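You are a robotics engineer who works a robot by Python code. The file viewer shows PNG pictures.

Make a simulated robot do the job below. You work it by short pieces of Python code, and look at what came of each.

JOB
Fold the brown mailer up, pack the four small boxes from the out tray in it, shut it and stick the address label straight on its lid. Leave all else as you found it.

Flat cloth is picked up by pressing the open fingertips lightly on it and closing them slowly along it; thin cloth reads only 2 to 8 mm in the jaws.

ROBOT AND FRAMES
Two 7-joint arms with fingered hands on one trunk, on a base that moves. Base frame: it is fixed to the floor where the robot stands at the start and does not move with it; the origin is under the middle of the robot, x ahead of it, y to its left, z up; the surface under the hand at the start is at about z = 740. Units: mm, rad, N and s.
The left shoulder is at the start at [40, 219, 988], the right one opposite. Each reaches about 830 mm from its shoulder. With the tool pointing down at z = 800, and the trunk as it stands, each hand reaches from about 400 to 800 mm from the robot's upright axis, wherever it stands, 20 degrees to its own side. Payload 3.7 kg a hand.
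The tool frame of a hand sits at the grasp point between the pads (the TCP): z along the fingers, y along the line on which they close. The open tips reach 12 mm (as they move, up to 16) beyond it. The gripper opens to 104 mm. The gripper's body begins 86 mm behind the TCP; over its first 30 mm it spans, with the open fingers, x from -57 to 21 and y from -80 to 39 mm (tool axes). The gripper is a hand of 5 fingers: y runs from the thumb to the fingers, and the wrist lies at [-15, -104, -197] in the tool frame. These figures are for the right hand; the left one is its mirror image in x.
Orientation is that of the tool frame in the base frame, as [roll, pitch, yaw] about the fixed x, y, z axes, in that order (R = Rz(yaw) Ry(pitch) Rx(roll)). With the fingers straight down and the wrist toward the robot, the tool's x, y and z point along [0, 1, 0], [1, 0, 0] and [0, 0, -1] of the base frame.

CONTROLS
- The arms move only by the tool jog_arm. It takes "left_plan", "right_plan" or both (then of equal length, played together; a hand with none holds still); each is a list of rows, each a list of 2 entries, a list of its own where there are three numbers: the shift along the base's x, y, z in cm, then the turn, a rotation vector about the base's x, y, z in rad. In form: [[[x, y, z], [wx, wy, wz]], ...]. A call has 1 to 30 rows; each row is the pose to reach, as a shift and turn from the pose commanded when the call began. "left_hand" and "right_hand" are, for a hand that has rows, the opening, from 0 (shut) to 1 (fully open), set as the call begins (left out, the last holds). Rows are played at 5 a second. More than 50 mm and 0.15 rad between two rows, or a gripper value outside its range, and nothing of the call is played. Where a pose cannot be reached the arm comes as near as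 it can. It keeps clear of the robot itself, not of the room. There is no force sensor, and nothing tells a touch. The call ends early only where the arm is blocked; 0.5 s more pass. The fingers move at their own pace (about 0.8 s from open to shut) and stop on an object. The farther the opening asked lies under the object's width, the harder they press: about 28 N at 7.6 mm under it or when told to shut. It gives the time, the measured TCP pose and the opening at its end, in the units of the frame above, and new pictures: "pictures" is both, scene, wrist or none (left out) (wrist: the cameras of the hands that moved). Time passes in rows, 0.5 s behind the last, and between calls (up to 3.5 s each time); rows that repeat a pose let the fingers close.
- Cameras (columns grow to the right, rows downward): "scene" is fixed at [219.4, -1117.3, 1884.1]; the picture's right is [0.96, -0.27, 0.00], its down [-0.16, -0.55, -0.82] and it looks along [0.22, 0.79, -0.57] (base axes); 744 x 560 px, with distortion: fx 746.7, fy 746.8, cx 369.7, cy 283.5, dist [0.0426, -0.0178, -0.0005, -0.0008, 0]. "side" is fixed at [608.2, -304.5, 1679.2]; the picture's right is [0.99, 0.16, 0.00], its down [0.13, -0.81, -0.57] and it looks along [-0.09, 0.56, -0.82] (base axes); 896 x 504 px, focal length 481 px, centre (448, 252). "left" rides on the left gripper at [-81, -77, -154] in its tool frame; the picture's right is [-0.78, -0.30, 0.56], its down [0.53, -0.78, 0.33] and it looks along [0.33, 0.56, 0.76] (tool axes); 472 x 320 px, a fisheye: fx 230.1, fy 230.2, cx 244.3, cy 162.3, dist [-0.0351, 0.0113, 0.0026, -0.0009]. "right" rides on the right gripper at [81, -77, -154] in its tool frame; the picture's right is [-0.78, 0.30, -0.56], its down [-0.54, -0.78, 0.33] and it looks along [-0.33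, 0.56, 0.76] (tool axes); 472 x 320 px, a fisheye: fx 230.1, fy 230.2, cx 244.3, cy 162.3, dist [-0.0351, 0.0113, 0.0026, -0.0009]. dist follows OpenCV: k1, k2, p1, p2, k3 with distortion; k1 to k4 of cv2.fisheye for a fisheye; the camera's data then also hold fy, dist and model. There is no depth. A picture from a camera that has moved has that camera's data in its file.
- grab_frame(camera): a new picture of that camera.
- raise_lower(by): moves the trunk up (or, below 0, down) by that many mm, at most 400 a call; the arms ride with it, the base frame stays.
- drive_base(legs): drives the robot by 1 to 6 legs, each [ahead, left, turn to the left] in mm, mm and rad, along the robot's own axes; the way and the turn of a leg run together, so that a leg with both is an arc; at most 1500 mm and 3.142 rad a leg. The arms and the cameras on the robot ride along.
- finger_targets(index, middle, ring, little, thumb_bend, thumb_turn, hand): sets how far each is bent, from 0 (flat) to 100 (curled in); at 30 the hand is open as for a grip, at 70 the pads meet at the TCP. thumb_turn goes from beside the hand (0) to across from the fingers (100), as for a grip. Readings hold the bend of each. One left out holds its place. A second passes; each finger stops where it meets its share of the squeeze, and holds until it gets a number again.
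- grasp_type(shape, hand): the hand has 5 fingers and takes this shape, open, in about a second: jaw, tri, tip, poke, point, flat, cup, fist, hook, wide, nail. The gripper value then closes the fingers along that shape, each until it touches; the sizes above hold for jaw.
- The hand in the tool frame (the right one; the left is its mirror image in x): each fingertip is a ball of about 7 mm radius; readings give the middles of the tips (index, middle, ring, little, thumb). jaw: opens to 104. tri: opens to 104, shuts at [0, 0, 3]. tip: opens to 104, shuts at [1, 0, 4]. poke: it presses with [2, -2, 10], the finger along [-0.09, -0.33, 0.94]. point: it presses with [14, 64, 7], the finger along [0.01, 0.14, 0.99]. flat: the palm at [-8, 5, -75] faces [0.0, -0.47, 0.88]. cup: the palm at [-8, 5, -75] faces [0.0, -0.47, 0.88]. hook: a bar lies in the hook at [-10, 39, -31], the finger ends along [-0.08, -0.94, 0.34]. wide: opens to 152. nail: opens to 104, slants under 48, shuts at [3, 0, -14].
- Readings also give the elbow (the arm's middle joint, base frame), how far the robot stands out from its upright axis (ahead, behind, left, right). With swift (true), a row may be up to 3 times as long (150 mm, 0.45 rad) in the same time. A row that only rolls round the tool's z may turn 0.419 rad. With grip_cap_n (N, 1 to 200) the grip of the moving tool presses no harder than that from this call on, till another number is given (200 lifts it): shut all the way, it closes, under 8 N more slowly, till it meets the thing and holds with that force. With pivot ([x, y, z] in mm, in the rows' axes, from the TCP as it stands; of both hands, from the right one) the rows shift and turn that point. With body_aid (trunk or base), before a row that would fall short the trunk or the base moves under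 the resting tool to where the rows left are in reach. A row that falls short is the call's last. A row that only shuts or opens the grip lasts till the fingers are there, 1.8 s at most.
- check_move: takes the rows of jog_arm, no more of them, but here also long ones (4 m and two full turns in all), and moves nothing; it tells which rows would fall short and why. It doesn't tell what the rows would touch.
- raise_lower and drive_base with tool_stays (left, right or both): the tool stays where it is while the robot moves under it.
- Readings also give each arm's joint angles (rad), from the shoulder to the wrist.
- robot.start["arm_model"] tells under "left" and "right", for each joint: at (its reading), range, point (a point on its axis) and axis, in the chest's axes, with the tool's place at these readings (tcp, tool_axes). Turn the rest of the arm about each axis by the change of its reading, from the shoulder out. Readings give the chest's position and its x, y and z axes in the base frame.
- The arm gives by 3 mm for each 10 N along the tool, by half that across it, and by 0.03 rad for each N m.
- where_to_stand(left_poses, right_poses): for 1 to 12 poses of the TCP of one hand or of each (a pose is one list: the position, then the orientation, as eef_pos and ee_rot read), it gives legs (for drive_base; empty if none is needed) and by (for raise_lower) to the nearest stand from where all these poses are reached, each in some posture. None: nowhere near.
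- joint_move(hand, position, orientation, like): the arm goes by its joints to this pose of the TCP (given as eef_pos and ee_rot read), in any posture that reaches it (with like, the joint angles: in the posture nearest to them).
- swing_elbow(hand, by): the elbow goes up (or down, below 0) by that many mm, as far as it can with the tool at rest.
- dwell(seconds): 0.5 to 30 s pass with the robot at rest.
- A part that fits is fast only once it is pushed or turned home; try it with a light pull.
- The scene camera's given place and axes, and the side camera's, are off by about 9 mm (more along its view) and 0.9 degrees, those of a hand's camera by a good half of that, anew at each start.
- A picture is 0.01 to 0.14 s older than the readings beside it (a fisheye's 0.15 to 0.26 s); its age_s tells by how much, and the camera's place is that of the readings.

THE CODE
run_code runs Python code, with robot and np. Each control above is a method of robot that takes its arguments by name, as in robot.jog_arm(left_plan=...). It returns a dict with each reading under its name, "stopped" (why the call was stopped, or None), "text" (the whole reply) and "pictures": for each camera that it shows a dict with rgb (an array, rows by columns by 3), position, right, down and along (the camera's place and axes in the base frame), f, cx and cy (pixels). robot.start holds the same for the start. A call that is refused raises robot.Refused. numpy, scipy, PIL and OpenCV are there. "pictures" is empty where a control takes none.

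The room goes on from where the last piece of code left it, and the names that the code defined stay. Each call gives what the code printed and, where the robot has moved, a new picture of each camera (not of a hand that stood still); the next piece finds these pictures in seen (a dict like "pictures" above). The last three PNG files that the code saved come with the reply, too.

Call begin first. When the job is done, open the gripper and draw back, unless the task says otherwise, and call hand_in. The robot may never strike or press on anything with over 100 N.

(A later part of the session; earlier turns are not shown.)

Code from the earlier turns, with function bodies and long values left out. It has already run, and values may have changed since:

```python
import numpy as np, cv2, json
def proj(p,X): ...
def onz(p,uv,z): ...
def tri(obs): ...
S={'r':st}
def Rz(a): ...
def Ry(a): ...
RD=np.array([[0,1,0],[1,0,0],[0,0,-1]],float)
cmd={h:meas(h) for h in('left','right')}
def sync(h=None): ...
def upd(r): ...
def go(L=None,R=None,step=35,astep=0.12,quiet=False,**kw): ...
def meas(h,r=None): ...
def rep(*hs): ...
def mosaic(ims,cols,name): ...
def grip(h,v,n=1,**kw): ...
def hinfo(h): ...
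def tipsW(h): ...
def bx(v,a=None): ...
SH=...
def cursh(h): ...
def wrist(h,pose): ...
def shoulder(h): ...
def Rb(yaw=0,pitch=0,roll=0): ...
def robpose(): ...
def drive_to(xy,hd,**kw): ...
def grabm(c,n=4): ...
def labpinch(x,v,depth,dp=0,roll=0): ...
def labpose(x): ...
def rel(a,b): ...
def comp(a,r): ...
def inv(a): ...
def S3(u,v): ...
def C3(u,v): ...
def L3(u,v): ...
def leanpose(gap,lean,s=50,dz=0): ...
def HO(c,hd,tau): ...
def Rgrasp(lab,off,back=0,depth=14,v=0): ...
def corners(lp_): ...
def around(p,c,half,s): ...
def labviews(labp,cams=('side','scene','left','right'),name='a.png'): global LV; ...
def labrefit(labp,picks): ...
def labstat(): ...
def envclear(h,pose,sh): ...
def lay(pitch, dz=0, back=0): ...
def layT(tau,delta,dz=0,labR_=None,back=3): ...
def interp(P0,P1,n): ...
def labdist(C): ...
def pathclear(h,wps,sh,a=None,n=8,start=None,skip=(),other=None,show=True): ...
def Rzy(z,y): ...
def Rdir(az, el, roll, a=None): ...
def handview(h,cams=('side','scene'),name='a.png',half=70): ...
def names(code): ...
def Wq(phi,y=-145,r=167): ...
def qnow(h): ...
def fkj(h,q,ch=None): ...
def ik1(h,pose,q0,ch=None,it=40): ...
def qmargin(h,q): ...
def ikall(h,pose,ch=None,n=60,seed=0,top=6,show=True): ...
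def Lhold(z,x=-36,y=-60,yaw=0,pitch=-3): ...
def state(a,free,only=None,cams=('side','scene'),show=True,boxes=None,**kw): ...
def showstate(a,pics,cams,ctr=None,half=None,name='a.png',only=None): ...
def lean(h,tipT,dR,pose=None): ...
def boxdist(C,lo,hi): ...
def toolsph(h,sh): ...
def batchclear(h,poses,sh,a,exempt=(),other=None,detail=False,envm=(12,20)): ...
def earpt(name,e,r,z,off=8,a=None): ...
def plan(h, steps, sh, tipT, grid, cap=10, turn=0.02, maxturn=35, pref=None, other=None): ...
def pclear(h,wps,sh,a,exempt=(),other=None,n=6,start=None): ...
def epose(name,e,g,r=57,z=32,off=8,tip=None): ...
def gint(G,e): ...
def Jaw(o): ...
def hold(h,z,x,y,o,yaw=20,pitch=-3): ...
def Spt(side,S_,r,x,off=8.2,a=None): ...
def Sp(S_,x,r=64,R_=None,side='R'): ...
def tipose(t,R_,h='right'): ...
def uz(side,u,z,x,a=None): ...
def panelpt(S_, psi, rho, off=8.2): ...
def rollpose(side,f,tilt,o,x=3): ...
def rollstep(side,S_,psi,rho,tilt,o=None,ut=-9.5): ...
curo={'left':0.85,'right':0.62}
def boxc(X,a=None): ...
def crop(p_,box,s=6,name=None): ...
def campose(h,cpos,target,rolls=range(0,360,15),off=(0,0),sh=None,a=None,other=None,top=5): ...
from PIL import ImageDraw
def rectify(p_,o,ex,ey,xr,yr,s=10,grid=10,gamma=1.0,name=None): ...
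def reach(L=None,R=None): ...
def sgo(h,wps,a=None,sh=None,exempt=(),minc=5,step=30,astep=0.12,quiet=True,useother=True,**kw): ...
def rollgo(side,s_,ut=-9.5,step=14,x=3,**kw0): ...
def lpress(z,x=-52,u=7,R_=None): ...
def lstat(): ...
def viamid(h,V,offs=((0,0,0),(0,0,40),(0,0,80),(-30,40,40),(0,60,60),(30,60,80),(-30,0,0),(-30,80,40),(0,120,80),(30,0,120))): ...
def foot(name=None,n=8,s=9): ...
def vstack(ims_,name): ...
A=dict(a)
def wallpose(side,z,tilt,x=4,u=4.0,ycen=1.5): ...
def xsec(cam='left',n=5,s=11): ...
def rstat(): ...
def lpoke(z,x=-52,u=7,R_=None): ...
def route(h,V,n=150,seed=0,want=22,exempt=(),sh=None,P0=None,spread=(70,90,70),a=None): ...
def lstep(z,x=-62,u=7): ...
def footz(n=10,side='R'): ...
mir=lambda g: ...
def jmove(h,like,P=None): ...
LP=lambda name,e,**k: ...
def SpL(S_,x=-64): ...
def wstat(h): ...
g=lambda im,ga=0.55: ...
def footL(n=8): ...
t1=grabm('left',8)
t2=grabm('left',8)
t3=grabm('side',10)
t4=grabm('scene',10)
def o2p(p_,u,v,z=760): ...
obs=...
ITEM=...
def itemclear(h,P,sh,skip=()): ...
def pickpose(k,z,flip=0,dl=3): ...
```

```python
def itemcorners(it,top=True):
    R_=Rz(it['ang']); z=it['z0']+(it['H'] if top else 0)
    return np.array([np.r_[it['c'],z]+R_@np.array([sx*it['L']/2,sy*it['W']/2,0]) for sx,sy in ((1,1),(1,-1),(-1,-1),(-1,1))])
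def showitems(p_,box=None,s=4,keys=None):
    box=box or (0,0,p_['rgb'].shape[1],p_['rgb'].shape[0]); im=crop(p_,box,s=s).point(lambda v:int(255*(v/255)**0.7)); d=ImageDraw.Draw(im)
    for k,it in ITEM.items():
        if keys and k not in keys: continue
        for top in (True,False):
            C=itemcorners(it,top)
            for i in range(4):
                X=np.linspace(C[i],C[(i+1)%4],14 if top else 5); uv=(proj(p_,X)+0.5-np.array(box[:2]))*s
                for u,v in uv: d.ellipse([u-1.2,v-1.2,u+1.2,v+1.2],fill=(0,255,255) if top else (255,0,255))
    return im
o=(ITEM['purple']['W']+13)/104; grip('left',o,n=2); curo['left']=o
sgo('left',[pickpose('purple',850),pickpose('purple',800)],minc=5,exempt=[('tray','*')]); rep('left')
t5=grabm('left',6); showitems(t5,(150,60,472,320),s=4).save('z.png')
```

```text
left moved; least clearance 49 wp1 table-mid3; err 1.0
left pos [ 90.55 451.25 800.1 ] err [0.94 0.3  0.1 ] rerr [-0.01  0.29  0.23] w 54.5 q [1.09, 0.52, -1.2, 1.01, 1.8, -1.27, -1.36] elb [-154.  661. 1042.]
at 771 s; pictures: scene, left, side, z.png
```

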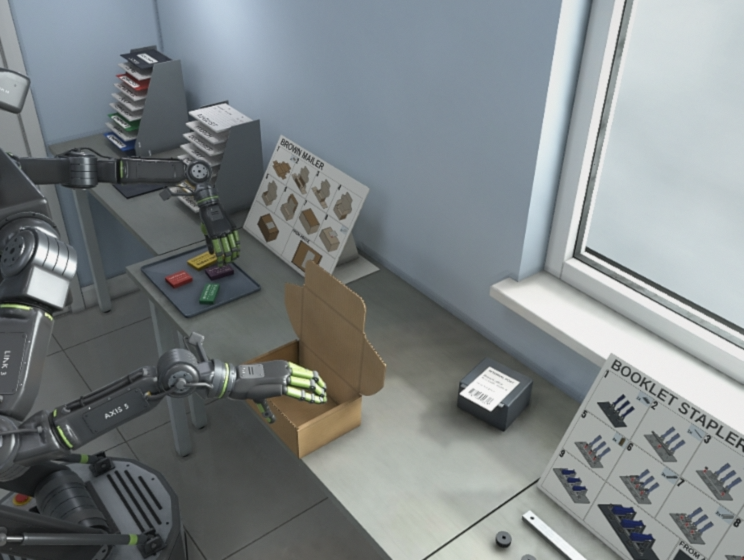

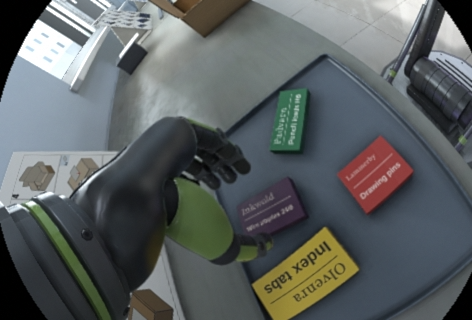

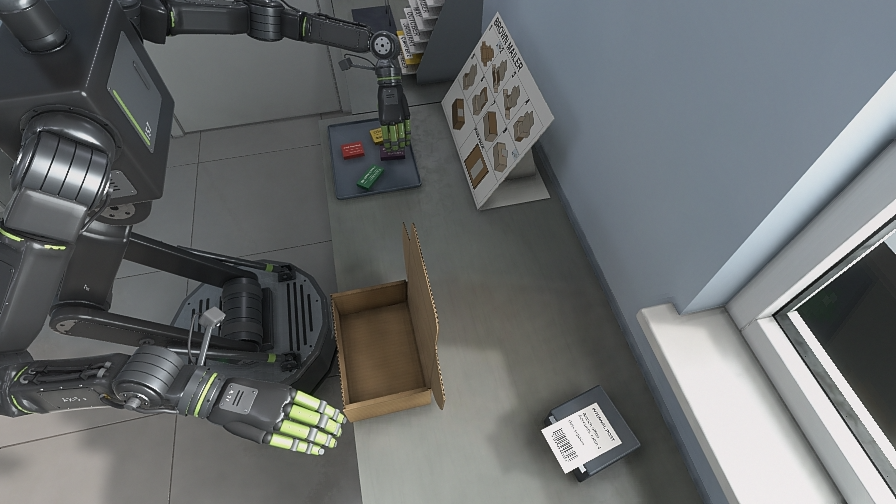

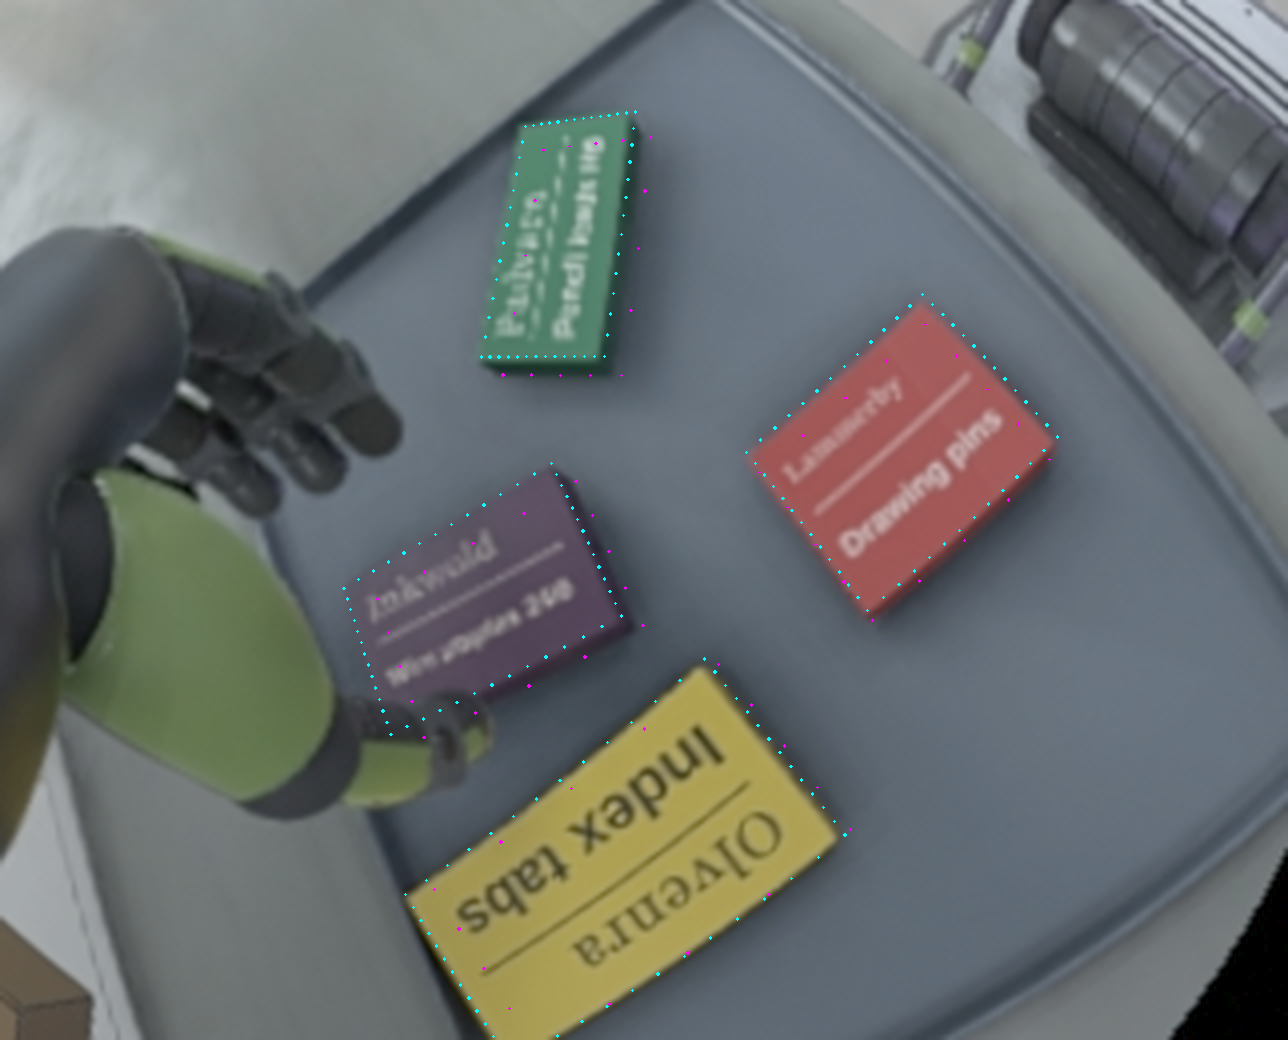

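```python
def descend(h,posef,zs,thr=1.3):
    e0=None
    for z in zs:
        go(**{'L' if h=='left' else 'R':[posef(z)]},quiet=True,step=12)
        e=(meas(h)[0]-cmd[h][0]); print(z,'err',e.round(1),'tipz',tipsW(h)[:,2].round(1))
        if e0 is None: e0=e[2]
        if e[2]-min(e0,0.3)>thr: return z,meas(h)[0][2]
    return None,meas(h)[0][2]
zc,zm=descend('left',lambda z:pickpose('purple',z),(772,762,759.5,757.5,755.5,753.5))
print(zc,zm)
t5=grabm('left',4); showitems(t5,(150,100,400,320),s=4).save('z.png')
```

```text
772 err [ 1.7  1.2 -0.8] tipz [767.5 767.2 770.8 782.8 767.7]
762 err [-0.5  2.6 -1.5] tipz [756.8 756.5 760.1 772.1 757. ]
759.5 err [-0.4  1.7  0.1] tipz [755.9 755.6 759.2 771.2 756.1]
757.5 err [-1.2  1.3 -0.1] tipz [753.7 753.4 757.  769.  753.9]
755.5 err [-0.9  1.   1.7] tipz [753.5 753.2 756.8 768.8 753.7]
755.5 757.1999999999999
at 775 s; pictures: scene, left, side, z.png
```

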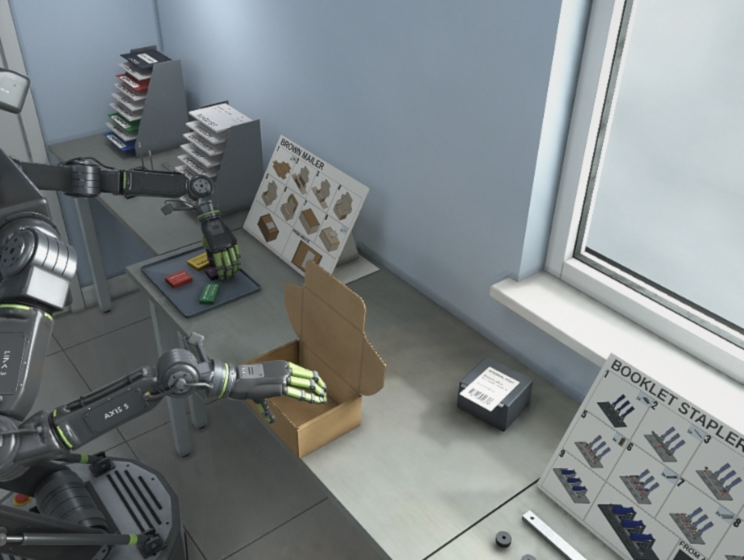

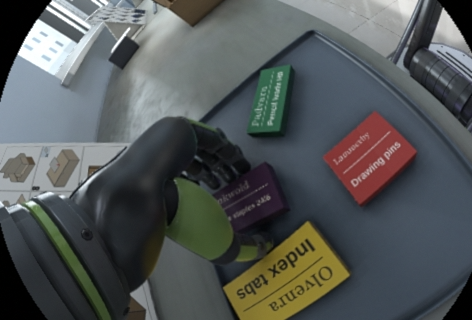

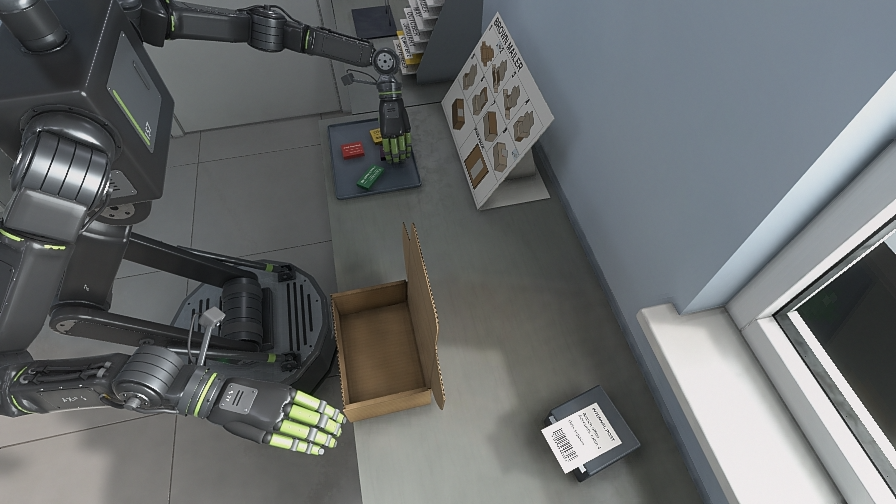

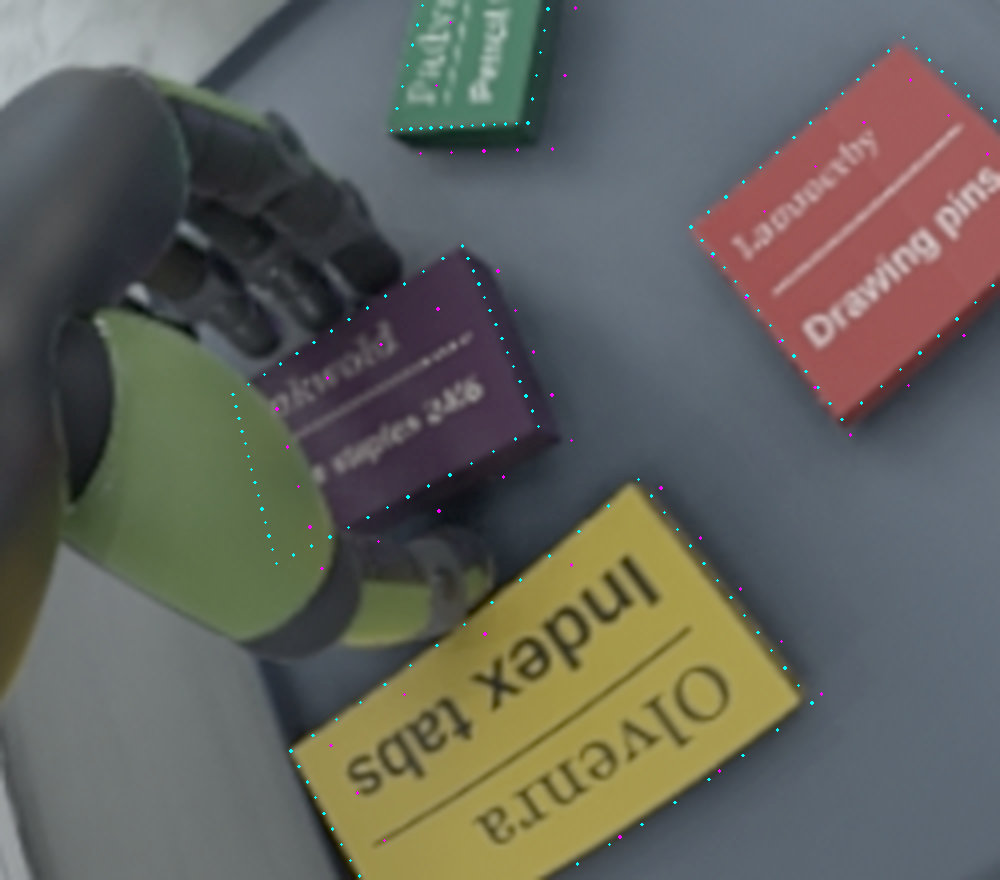

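```python
for it in ITEM.values(): it['H']-=2; it['z0']=745.
go(L=[pickpose('purple',757.5)],quiet=True)
grip('left',0,n=5,grip_cap_n=10); hinfo('left'); zg=meas('left')[0][2]; print(zg)
go(L=[pickpose('purple',765),pickpose('purple',775),pickpose('purple',800)],step=10,quiet=True); hinfo('left')
t6=grabm('left',4); mosaic([crop(t5,(150,100,400,320),s=3),crop(t6,(150,100,400,320),s=3)],2,'z.png')
```

```text
left jaw w 38.2 bend [55.0, 55.0, 56.0, 59.0, 55.0, 100.0] tips [[-6.2, 26.0, 4.1], [10.4, 26.5, 4.6], [28.5, 26.5, 0.9], [41.2, 22.5, -12.3], [-0.6, -28.5, 3.0]]
756.9999999999999
left jaw w 38.2 bend [55.0, 55.0, 56.0, 59.0, 55.0, 100.0] tips [[-6.2, 26.0, 4.1], [10.4, 26.5, 4.6], [26.6, 25.0, 0.6], [41.2, 22.5, -12.3], [-0.6, -28.5, 3.0]]
at 778 s; pictures: scene, left, side, z.png
```

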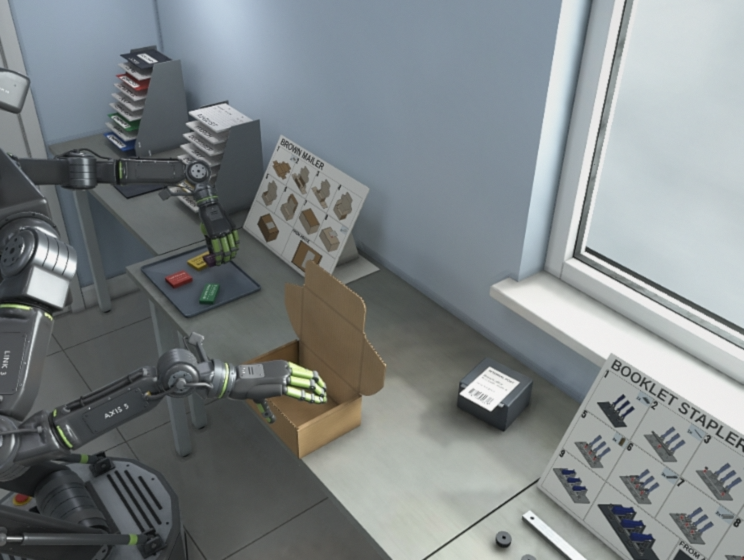

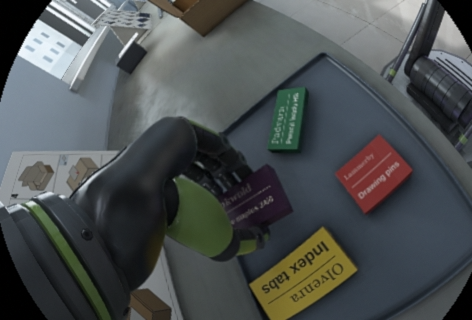

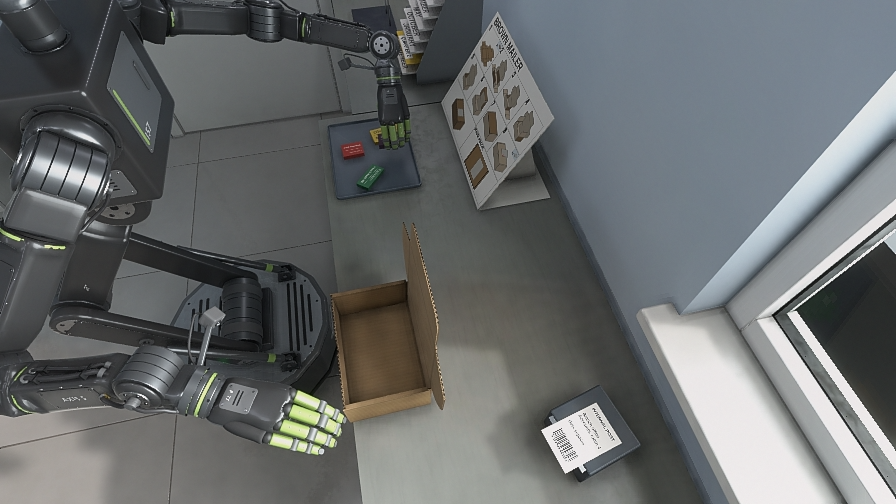

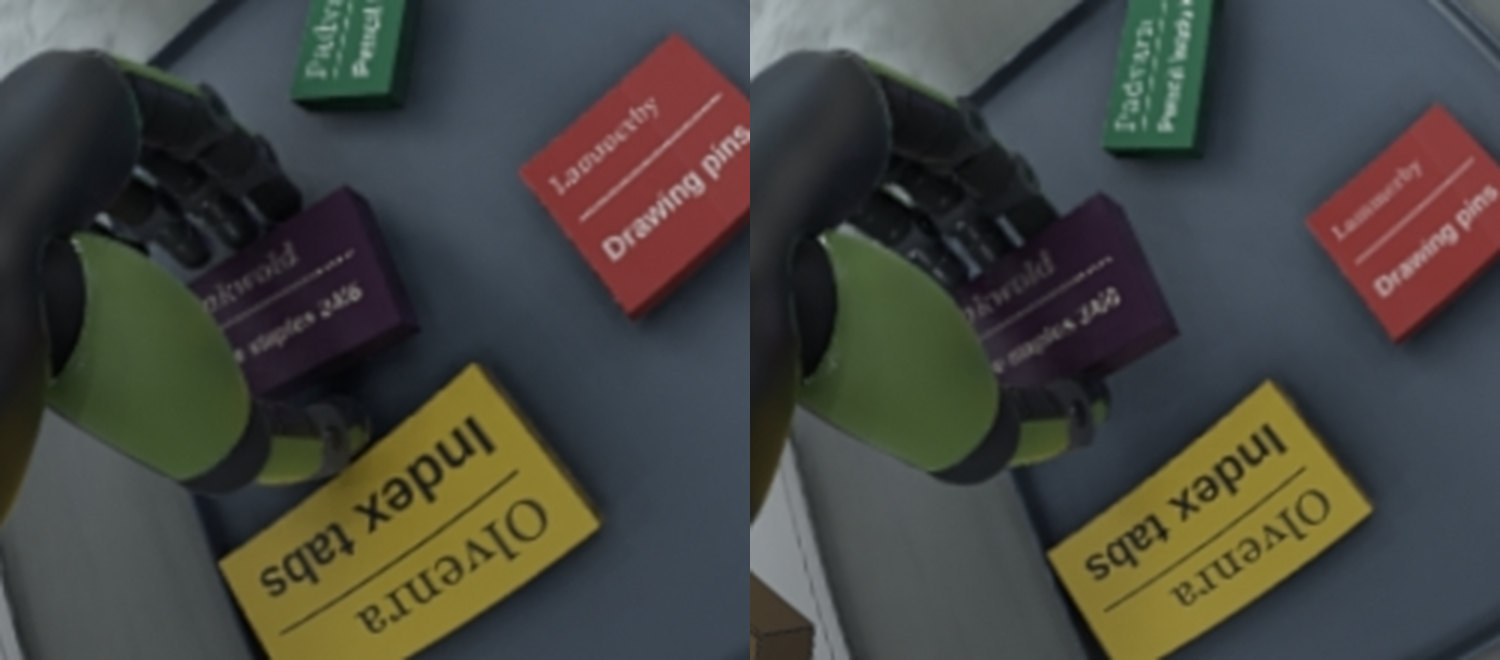

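```python
def carry(z=900):
    p,h0=robpose(); return (np.array([p[0]+435,p[1]+165,z]),Rz(0)@RD)
def tomailer(k):
    P=cmd['left']
    sgo('left',[(P[0]*[1,1,0]+[0,0,860],P[1]),carry()],minc=5,exempt=[('tray','*')],step=28,astep=0.11)
    drive_to((-520,-250),0); hinfo('left')
def placepose(x,y,z,dl=3): 
    R_=Rb(0,0,0); t=bx([x,y,0]); t[2]=z
    return (t+R_@np.array([-dl,0,0.]),R_)
tomailer('purple')
a_,pics=state(A,['x','y','yaw','F','B'],cams=('side','scene','left'),show=False); A.update(a_)
sgo('left',[placepose(0,-52,880),placepose(0,-52,800)],minc=8,step=25); rep('left')
print(batchclear('left',[placepose(0,-52,755)],Jaw(0.53),A,[('base','*'),('table','*')],None,True))
```

```text
left moved; least clearance 60 wp0 table-mid3; err 1.5
robot (array([-518.41, -252.12]), np.float64(0.01617089204979294)) chest [-520.62 -254.36 1164.1 ]
left jaw w 38.0 bend [56.0, 56.0, 56.0, 59.0, 55.0, 100.0] tips [[-6.0, 25.6, 4.6], [10.9, 25.9, 3.2], [26.5, 26.0, -0.3], [41.2, 22.5, -12.3], [-1.1, -29.1, 3.0]]
{'x': -22.2, 'y': -117.1, 'yaw': 0.4, 'F': 90.7, 'B': 85.1} n [576, 599, 379] med 0.48
left moved; least clearance 23 wp1 lid-mid1; err 3.3
left pos [ -21.69 -173.64  802.9 ] err [ 0.12 -1.55  2.9 ] rerr [-0.17  0.09 -0.19] w 38.0 q [0.95, 0.53, -1.33, 1.8, 0.42, -1.37, 1.26] elb [-247.  110. 1003.]
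(array([14.8]), array(['B-mid1'], dtype=object))
at 790 s; pictures: scene, right, left, side
```

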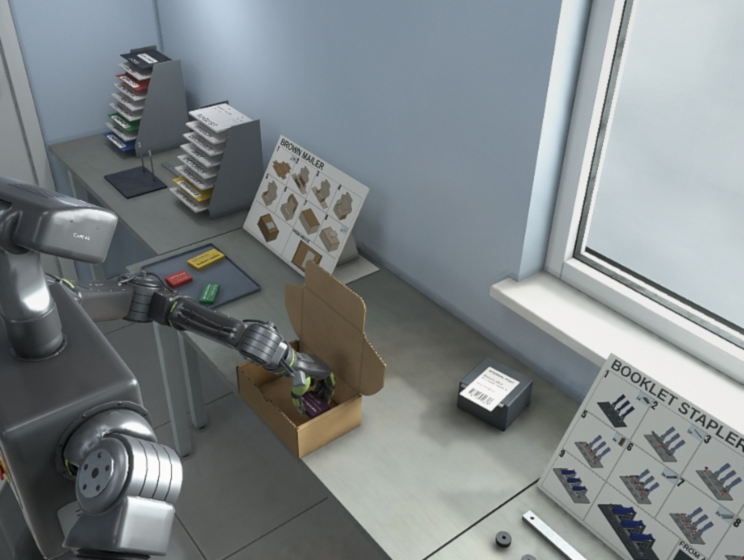

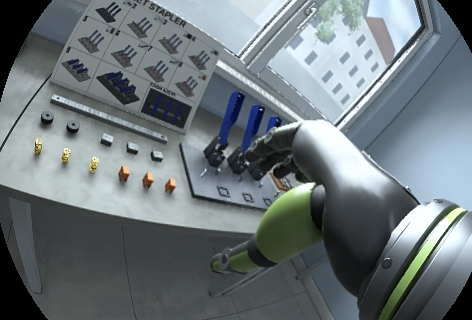

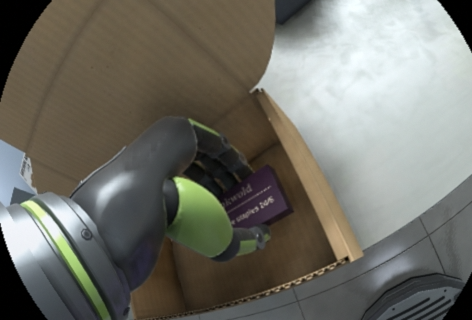

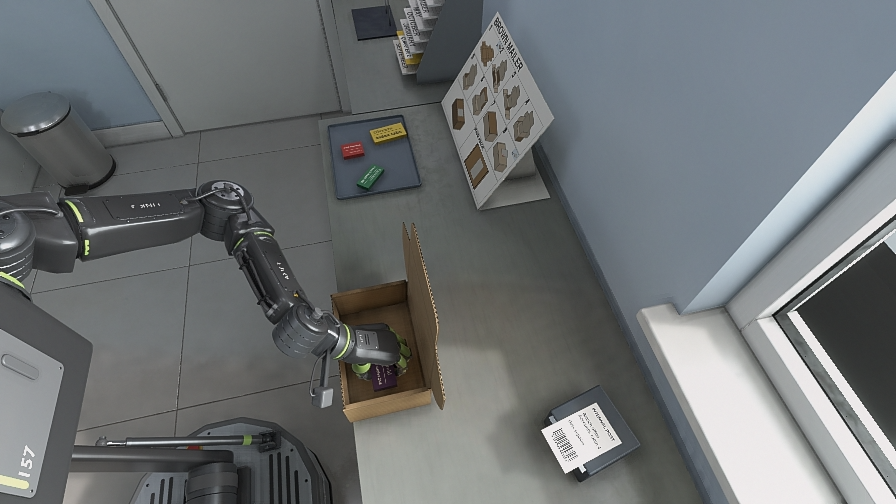

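```python
def placeit(k,x,y,zexp,z0):
    zc,zm=descend('left',lambda z:placepose(x,y,z),[zexp+14,zexp+5,zexp+2,zexp,zexp-2,zexp-4,zexp-6],thr=1.5)
    go(L=[placepose(x,y,zm+0.3)],quiet=True)
    o=(ITEM[k]['W']+10)/104; grip('left',o,n=4); curo['left']=o; hinfo('left')
    ITEM[k].update(c=list(bx([x,y,0])[:2]),ang=A['yaw']+90,z0=z0)
    go(L=[placepose(x,y,zm+25),placepose(x-5,y,880)],step=25,quiet=True)
placeit('purple',0,-52,754.5,742.5)
t6=grabm('left',4); showitems(t6,(150,100,400,320),s=4,keys=['purple']).save('z.png')
```

```text
768.5 err [ 2.4 -1.  -0.2] tipz [763.6 765.  768.5 780.5 765.4]
759.5 err [ 1.6 -1.6  0.1] tipz [755.  756.3 759.8 771.7 756.6]
756.5 err [ 2.6 -0.7  0.3] tipz [752.2 753.5 757.  769.  753.8]
754.5 err [ 2.1 -1.6  0.1] tipz [750.3 751.4 754.8 766.8 751.6]
752.5 err [ 2.3 -1.6  1.7] tipz [750.  751.1 754.5 766.4 751.1]
left jaw w 52.9 bend [50.0, 50.0, 50.0, 50.0, 50.0, 100.0] tips [[-5.8, 33.9, 3.7], [10.8, 33.4, 3.2], [28.1, 32.8, -0.2], [42.7, 36.3, -12.4], [0.7, -33.6, 2.6]]
at 796 s; pictures: scene, left, side, z.png
```

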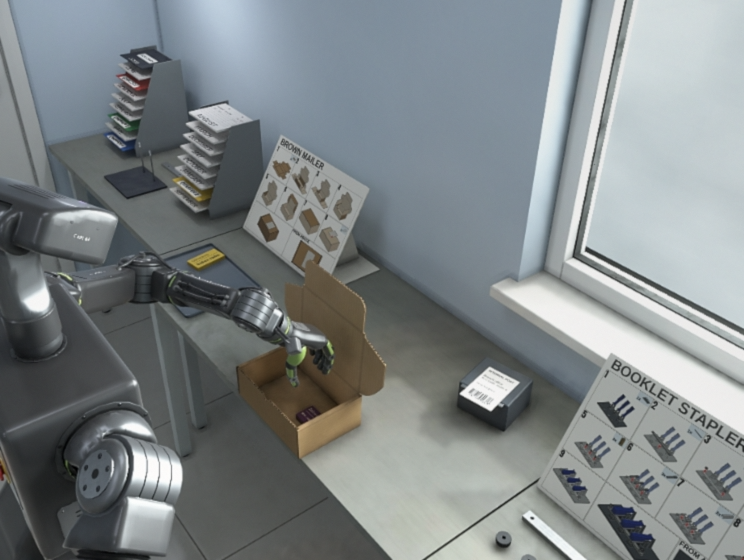

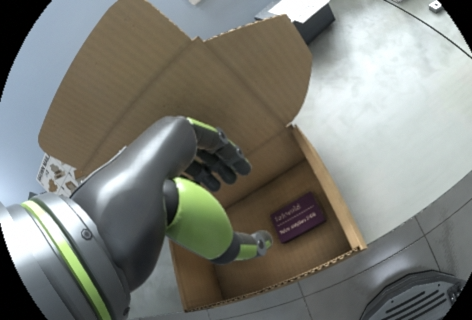

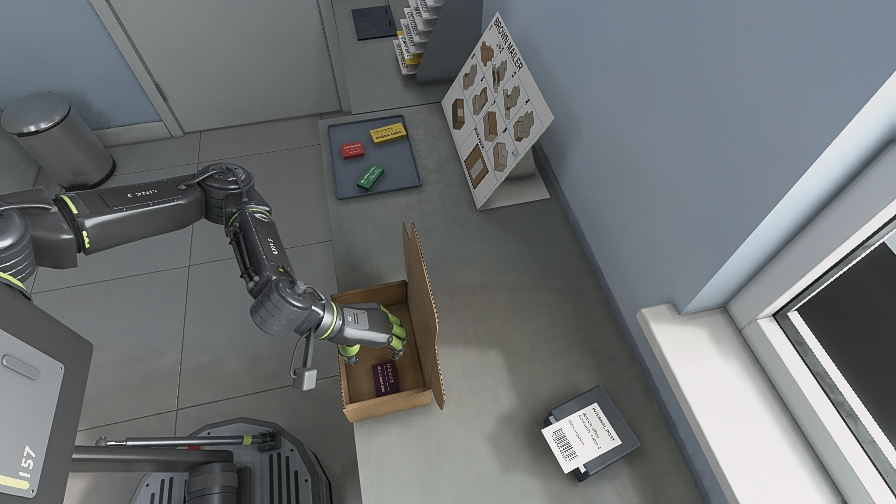

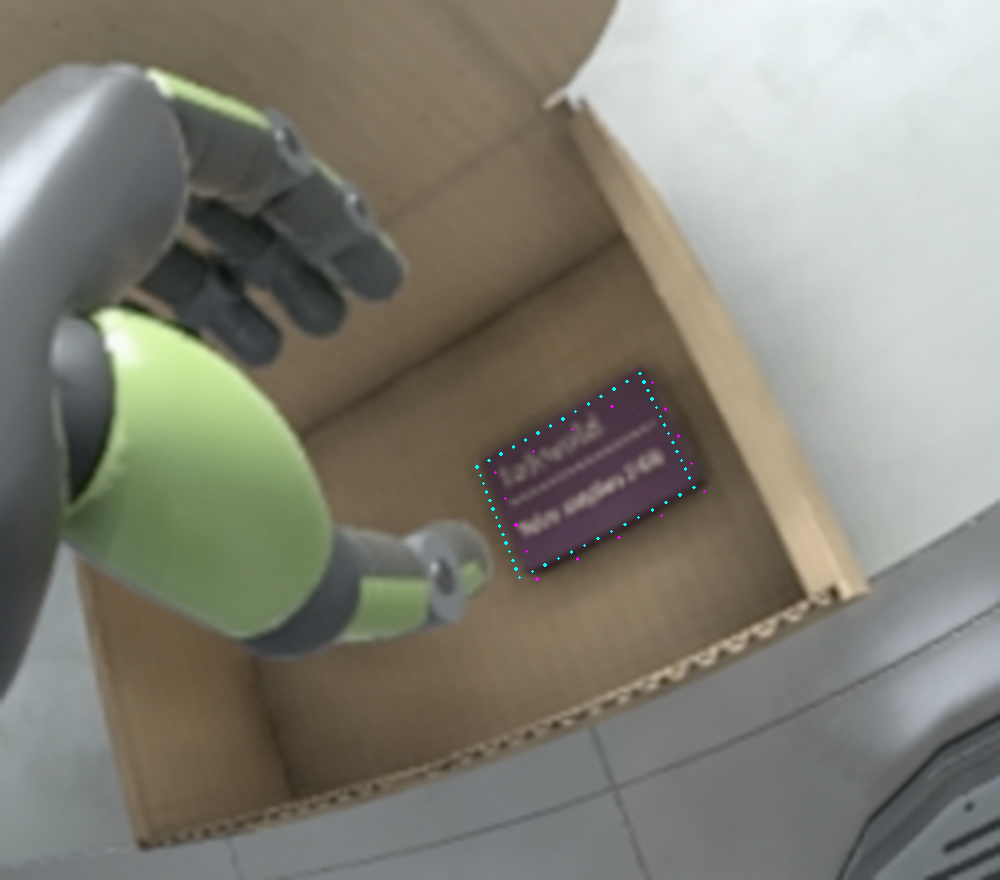

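```python
def totray(k):
    sgo('left',[carry()],minc=8,step=30)
    drive_to((-450,300),0)
    o=(ITEM[k]['W']+14)/104; grip('left',o,n=2); curo['left']=o
    sgo('left',[pickpose(k,850),pickpose(k,795)],minc=5,exempt=[('tray','*')]); rep('left')
    t5=grabm('left',6); showitems(t5,(150,60,472,320),s=4,keys=[q for q in ITEM if ITEM[q]['c'][1]>300]).save('z.png')
    print(itemclear('left',pickpose(k,757),cursh('left')))
totray('yellow')
```

```text
left moved; least clearance 36 wp0 lid-mid1; err 1.7
robot (array([-453.68,  288.98]), np.float64(0.24535401010212254)) chest [-452.2   291.29 1163.  ]
left moved; least clearance 44 wp1 table-idx3; err 1.2
left pos [ 88.08 524.89 795.2 ] err [-1.16  0.16  0.2 ] rerr [-0.27  0.01  0.14] w 62.7 q [1.03, 0.71, -1.14, 1.1, 1.81, -1.18, -1.26] elb [-193.  707. 1039.]
(6.0, 'yellow-mid3')
at 805 s; pictures: scene, right, left, side, z.png
```

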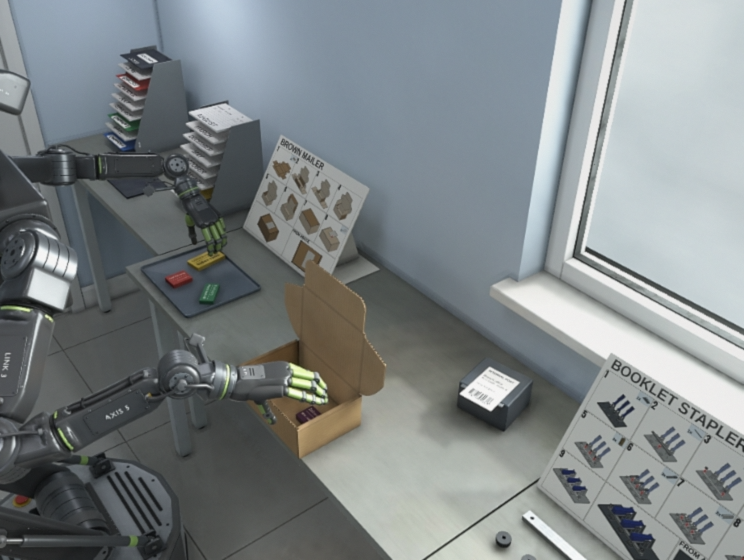

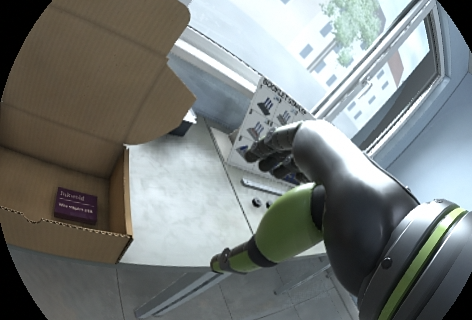

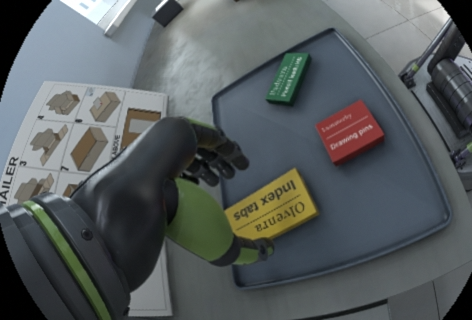

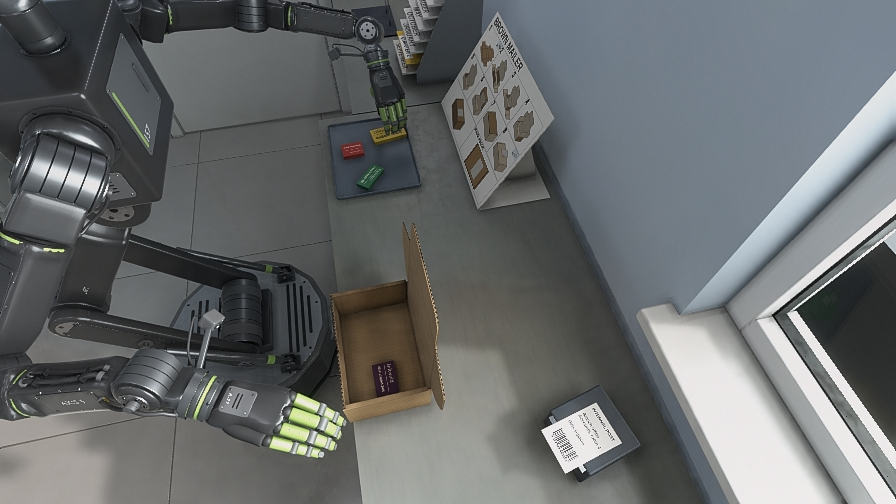

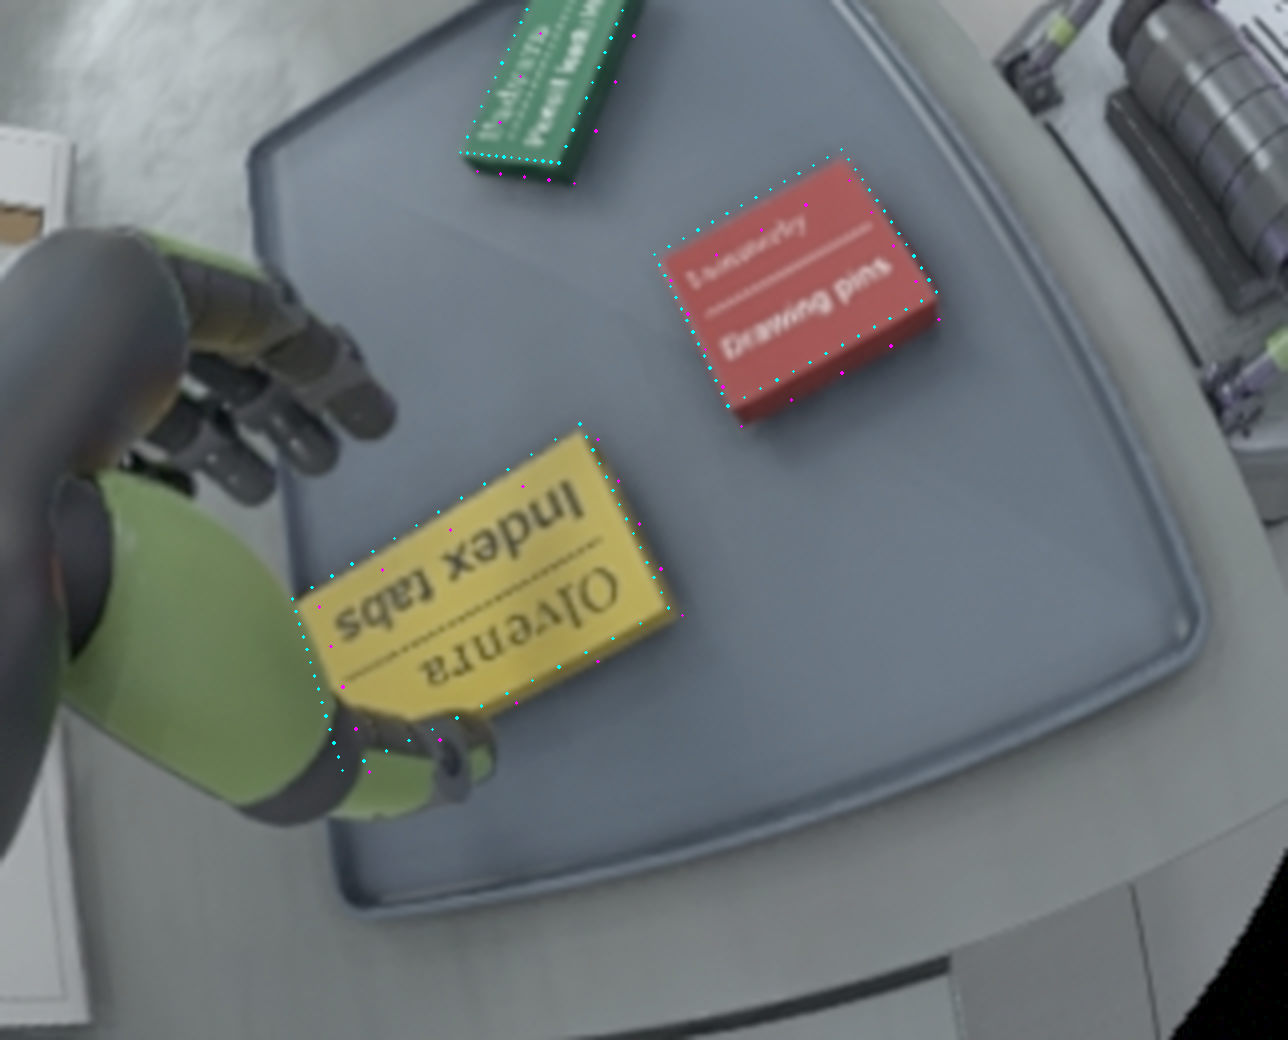

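```python
def pickit(k):
    zc,zm=descend('left',lambda z:pickpose(k,z),(772,762,759,757,755,753))
    assert zc is not None and zm<759.5,(zc,zm)
    go(L=[pickpose(k,zm+0.3)],quiet=True); t5=grabm('left',3)
    grip('left',0,n=5,grip_cap_n=10); hinfo('left'); print('z',meas('left')[0][2])
    go(L=[pickpose(k,765),pickpose(k,775),pickpose(k,800)],step=10,quiet=True); hinfo('left')
    t6=grabm('left',4); mosaic([crop(t5,(150,100,400,320),s=3),crop(t6,(150,100,400,320),s=3)],2,'z.png')
pickit('yellow')
```

```text
772 err [-0.1  3.   1.4] tipz [769.9 770.8 773.  785.7 770.9]
762 err [0.8 2.1 0.9] tipz [759.4 760.3 762.5 775.2 760.4]
759 err [ 1.3  2.4 -0.4] tipz [755.1 756.  758.2 770.9 756.1]
757 err [1.  1.9 0.6] tipz [754.1 755.  757.2 769.9 755.1]
755 err [1.4 1.2 1.4] tipz [753.  752.4 756.2 769.  753.7]
753 err [1.2 1.5 3.1] tipz [752.6 752.  755.8 768.6 753.5]
left jaw w 43.3 bend [54.0, 54.0, 55.0, 59.0, 55.0, 100.0] tips [[-6.2, 27.5, 4.4], [10.8, 26.8, 3.5], [27.5, 27.3, -0.3], [41.8, 24.3, -12.1], [-1.3, -31.6, 2.5]]
z 755.3999999999999
left jaw w 42.7 bend [54.0, 54.0, 55.0, 59.0, 55.0, 100.0] tips [[-6.2, 27.5, 4.4], [10.8, 26.8, 3.5], [27.5, 27.3, -0.3], [41.8, 24.3, -12.1], [-1.3, -31.6, 2.5]]
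at 814 s; pictures: scene, left, side, z.png
```

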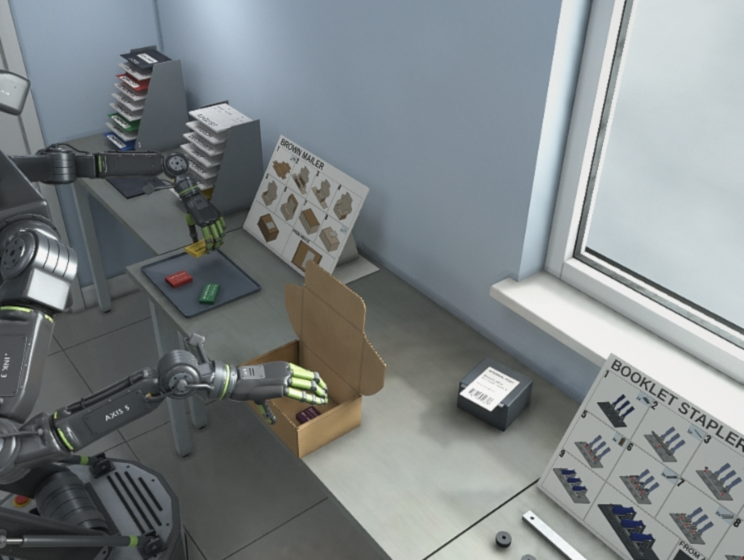

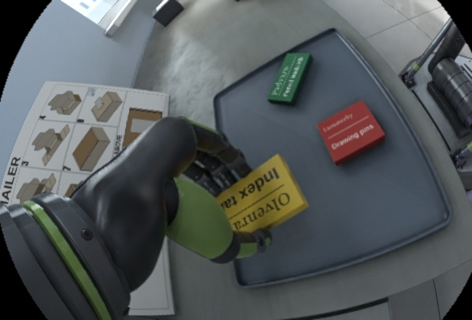

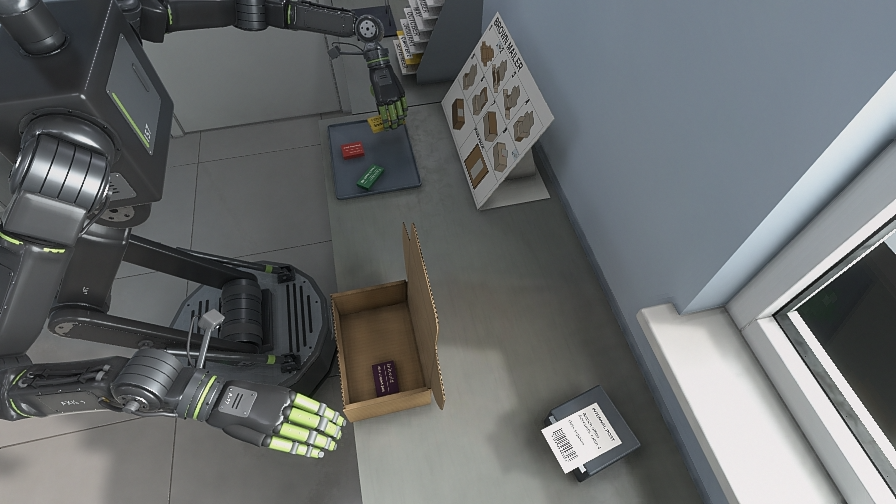

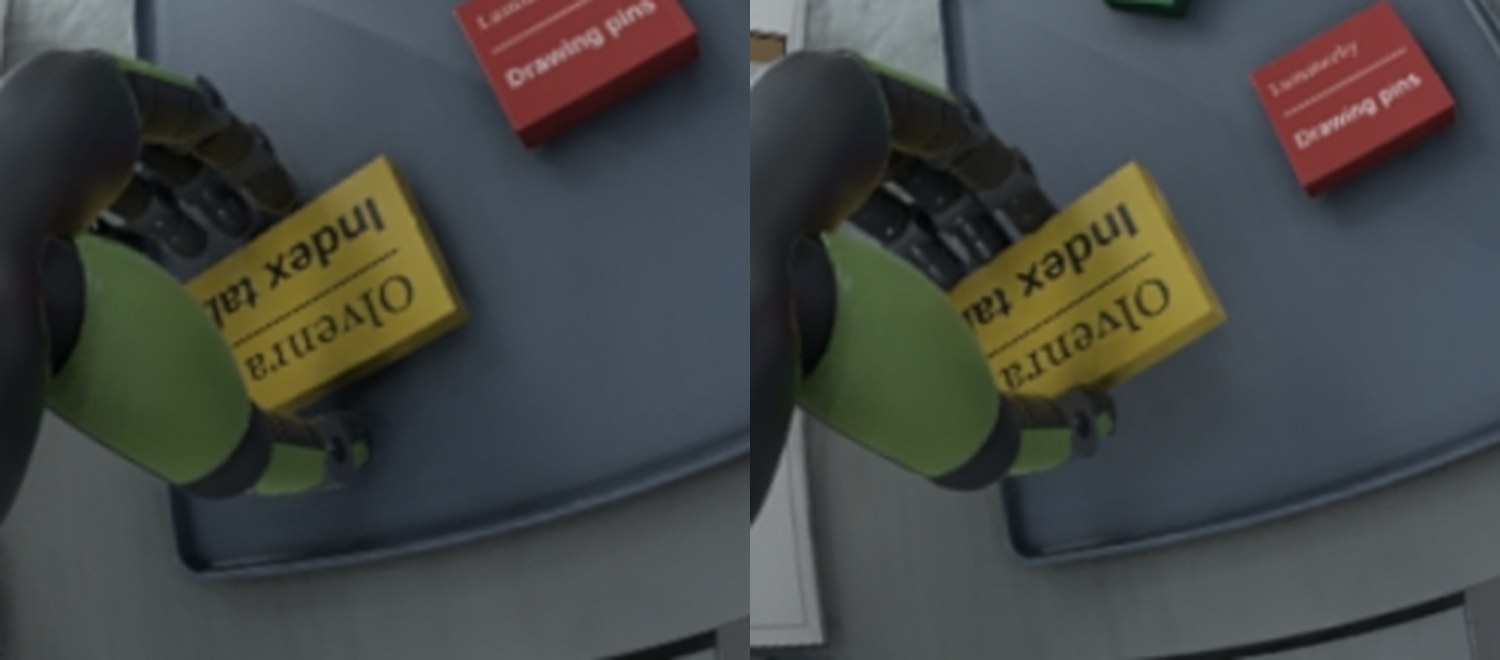

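```python
tomailer('yellow')
a_,pics=state(A,['x','y','yaw','F','B'],cams=('side','scene'),show=False); A.update(a_)
print(batchclear('left',[placepose(-1,40,754)],Jaw(0.58),A,[('base','*'),('table','*')],None,True))
assert S['r']['left_grip_width']>38
sgo('left',[placepose(-1,40,880),placepose(-1,40,790)],minc=6,step=25)
t5=grabm('left',3)
placeit('yellow',-1,40,753.5,742.5)
t6=grabm('left',4); mosaic([crop(t5,(150,100,400,320),s=3),showitems(t6,(150,100,400,320),s=3,keys=['purple','yellow'])],2,'z.png')
```

```text
left moved; least clearance 61 wp0 table-idx3; err 2.5
robot (array([-521.77, -255.08]), np.float64(-0.6713784621071959)) chest [-523.51 -256.96 1162.1 ]
left jaw w 43.3 bend [54.0, 55.0, 55.0, 59.0, 55.0, 100.0] tips [[-6.6, 27.8, 3.9], [10.8, 26.8, 3.5], [27.6, 27.8, 1.0], [41.8, 24.3, -12.1], [0.4, -32.7, 3.2]]
{'x': -22.4, 'y': -117.3, 'yaw': 0.5, 'F': 90.6, 'B': 85.1} n [614, 621] med 0.49
(array([14.39]), array(['B-mid1'], dtype=object))
left moved; least clearance 22 wp1 PL-lit2; err 1.7
767.5 err [-1.2 -1.1  0.2] tipz [763.6 764.3 768.2 779.9 764.9]
758.5 err [-0.9  0.1  0.8] tipz [755.2 755.9 758.9 771.6 755.9]
755.5 err [-0.3 -0.3  0.8] tipz [752.3 752.9 755.8 768.5 752.9]
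753.5 err [-0.1 -0.4  2.5] tipz [752.  752.6 755.6 768.3 752.6]
left jaw w 60.3 bend [47.0, 47.0, 47.0, 47.0, 47.0, 100.0] tips [[-5.6, 37.1, 3.4], [11.5, 37.2, 4.3], [28.6, 38.1, -0.4], [41.6, 39.3, -11.6], [-0.5, -39.2, 3.3]]
at 830 s; pictures: scene, right, left, side, z.png
```

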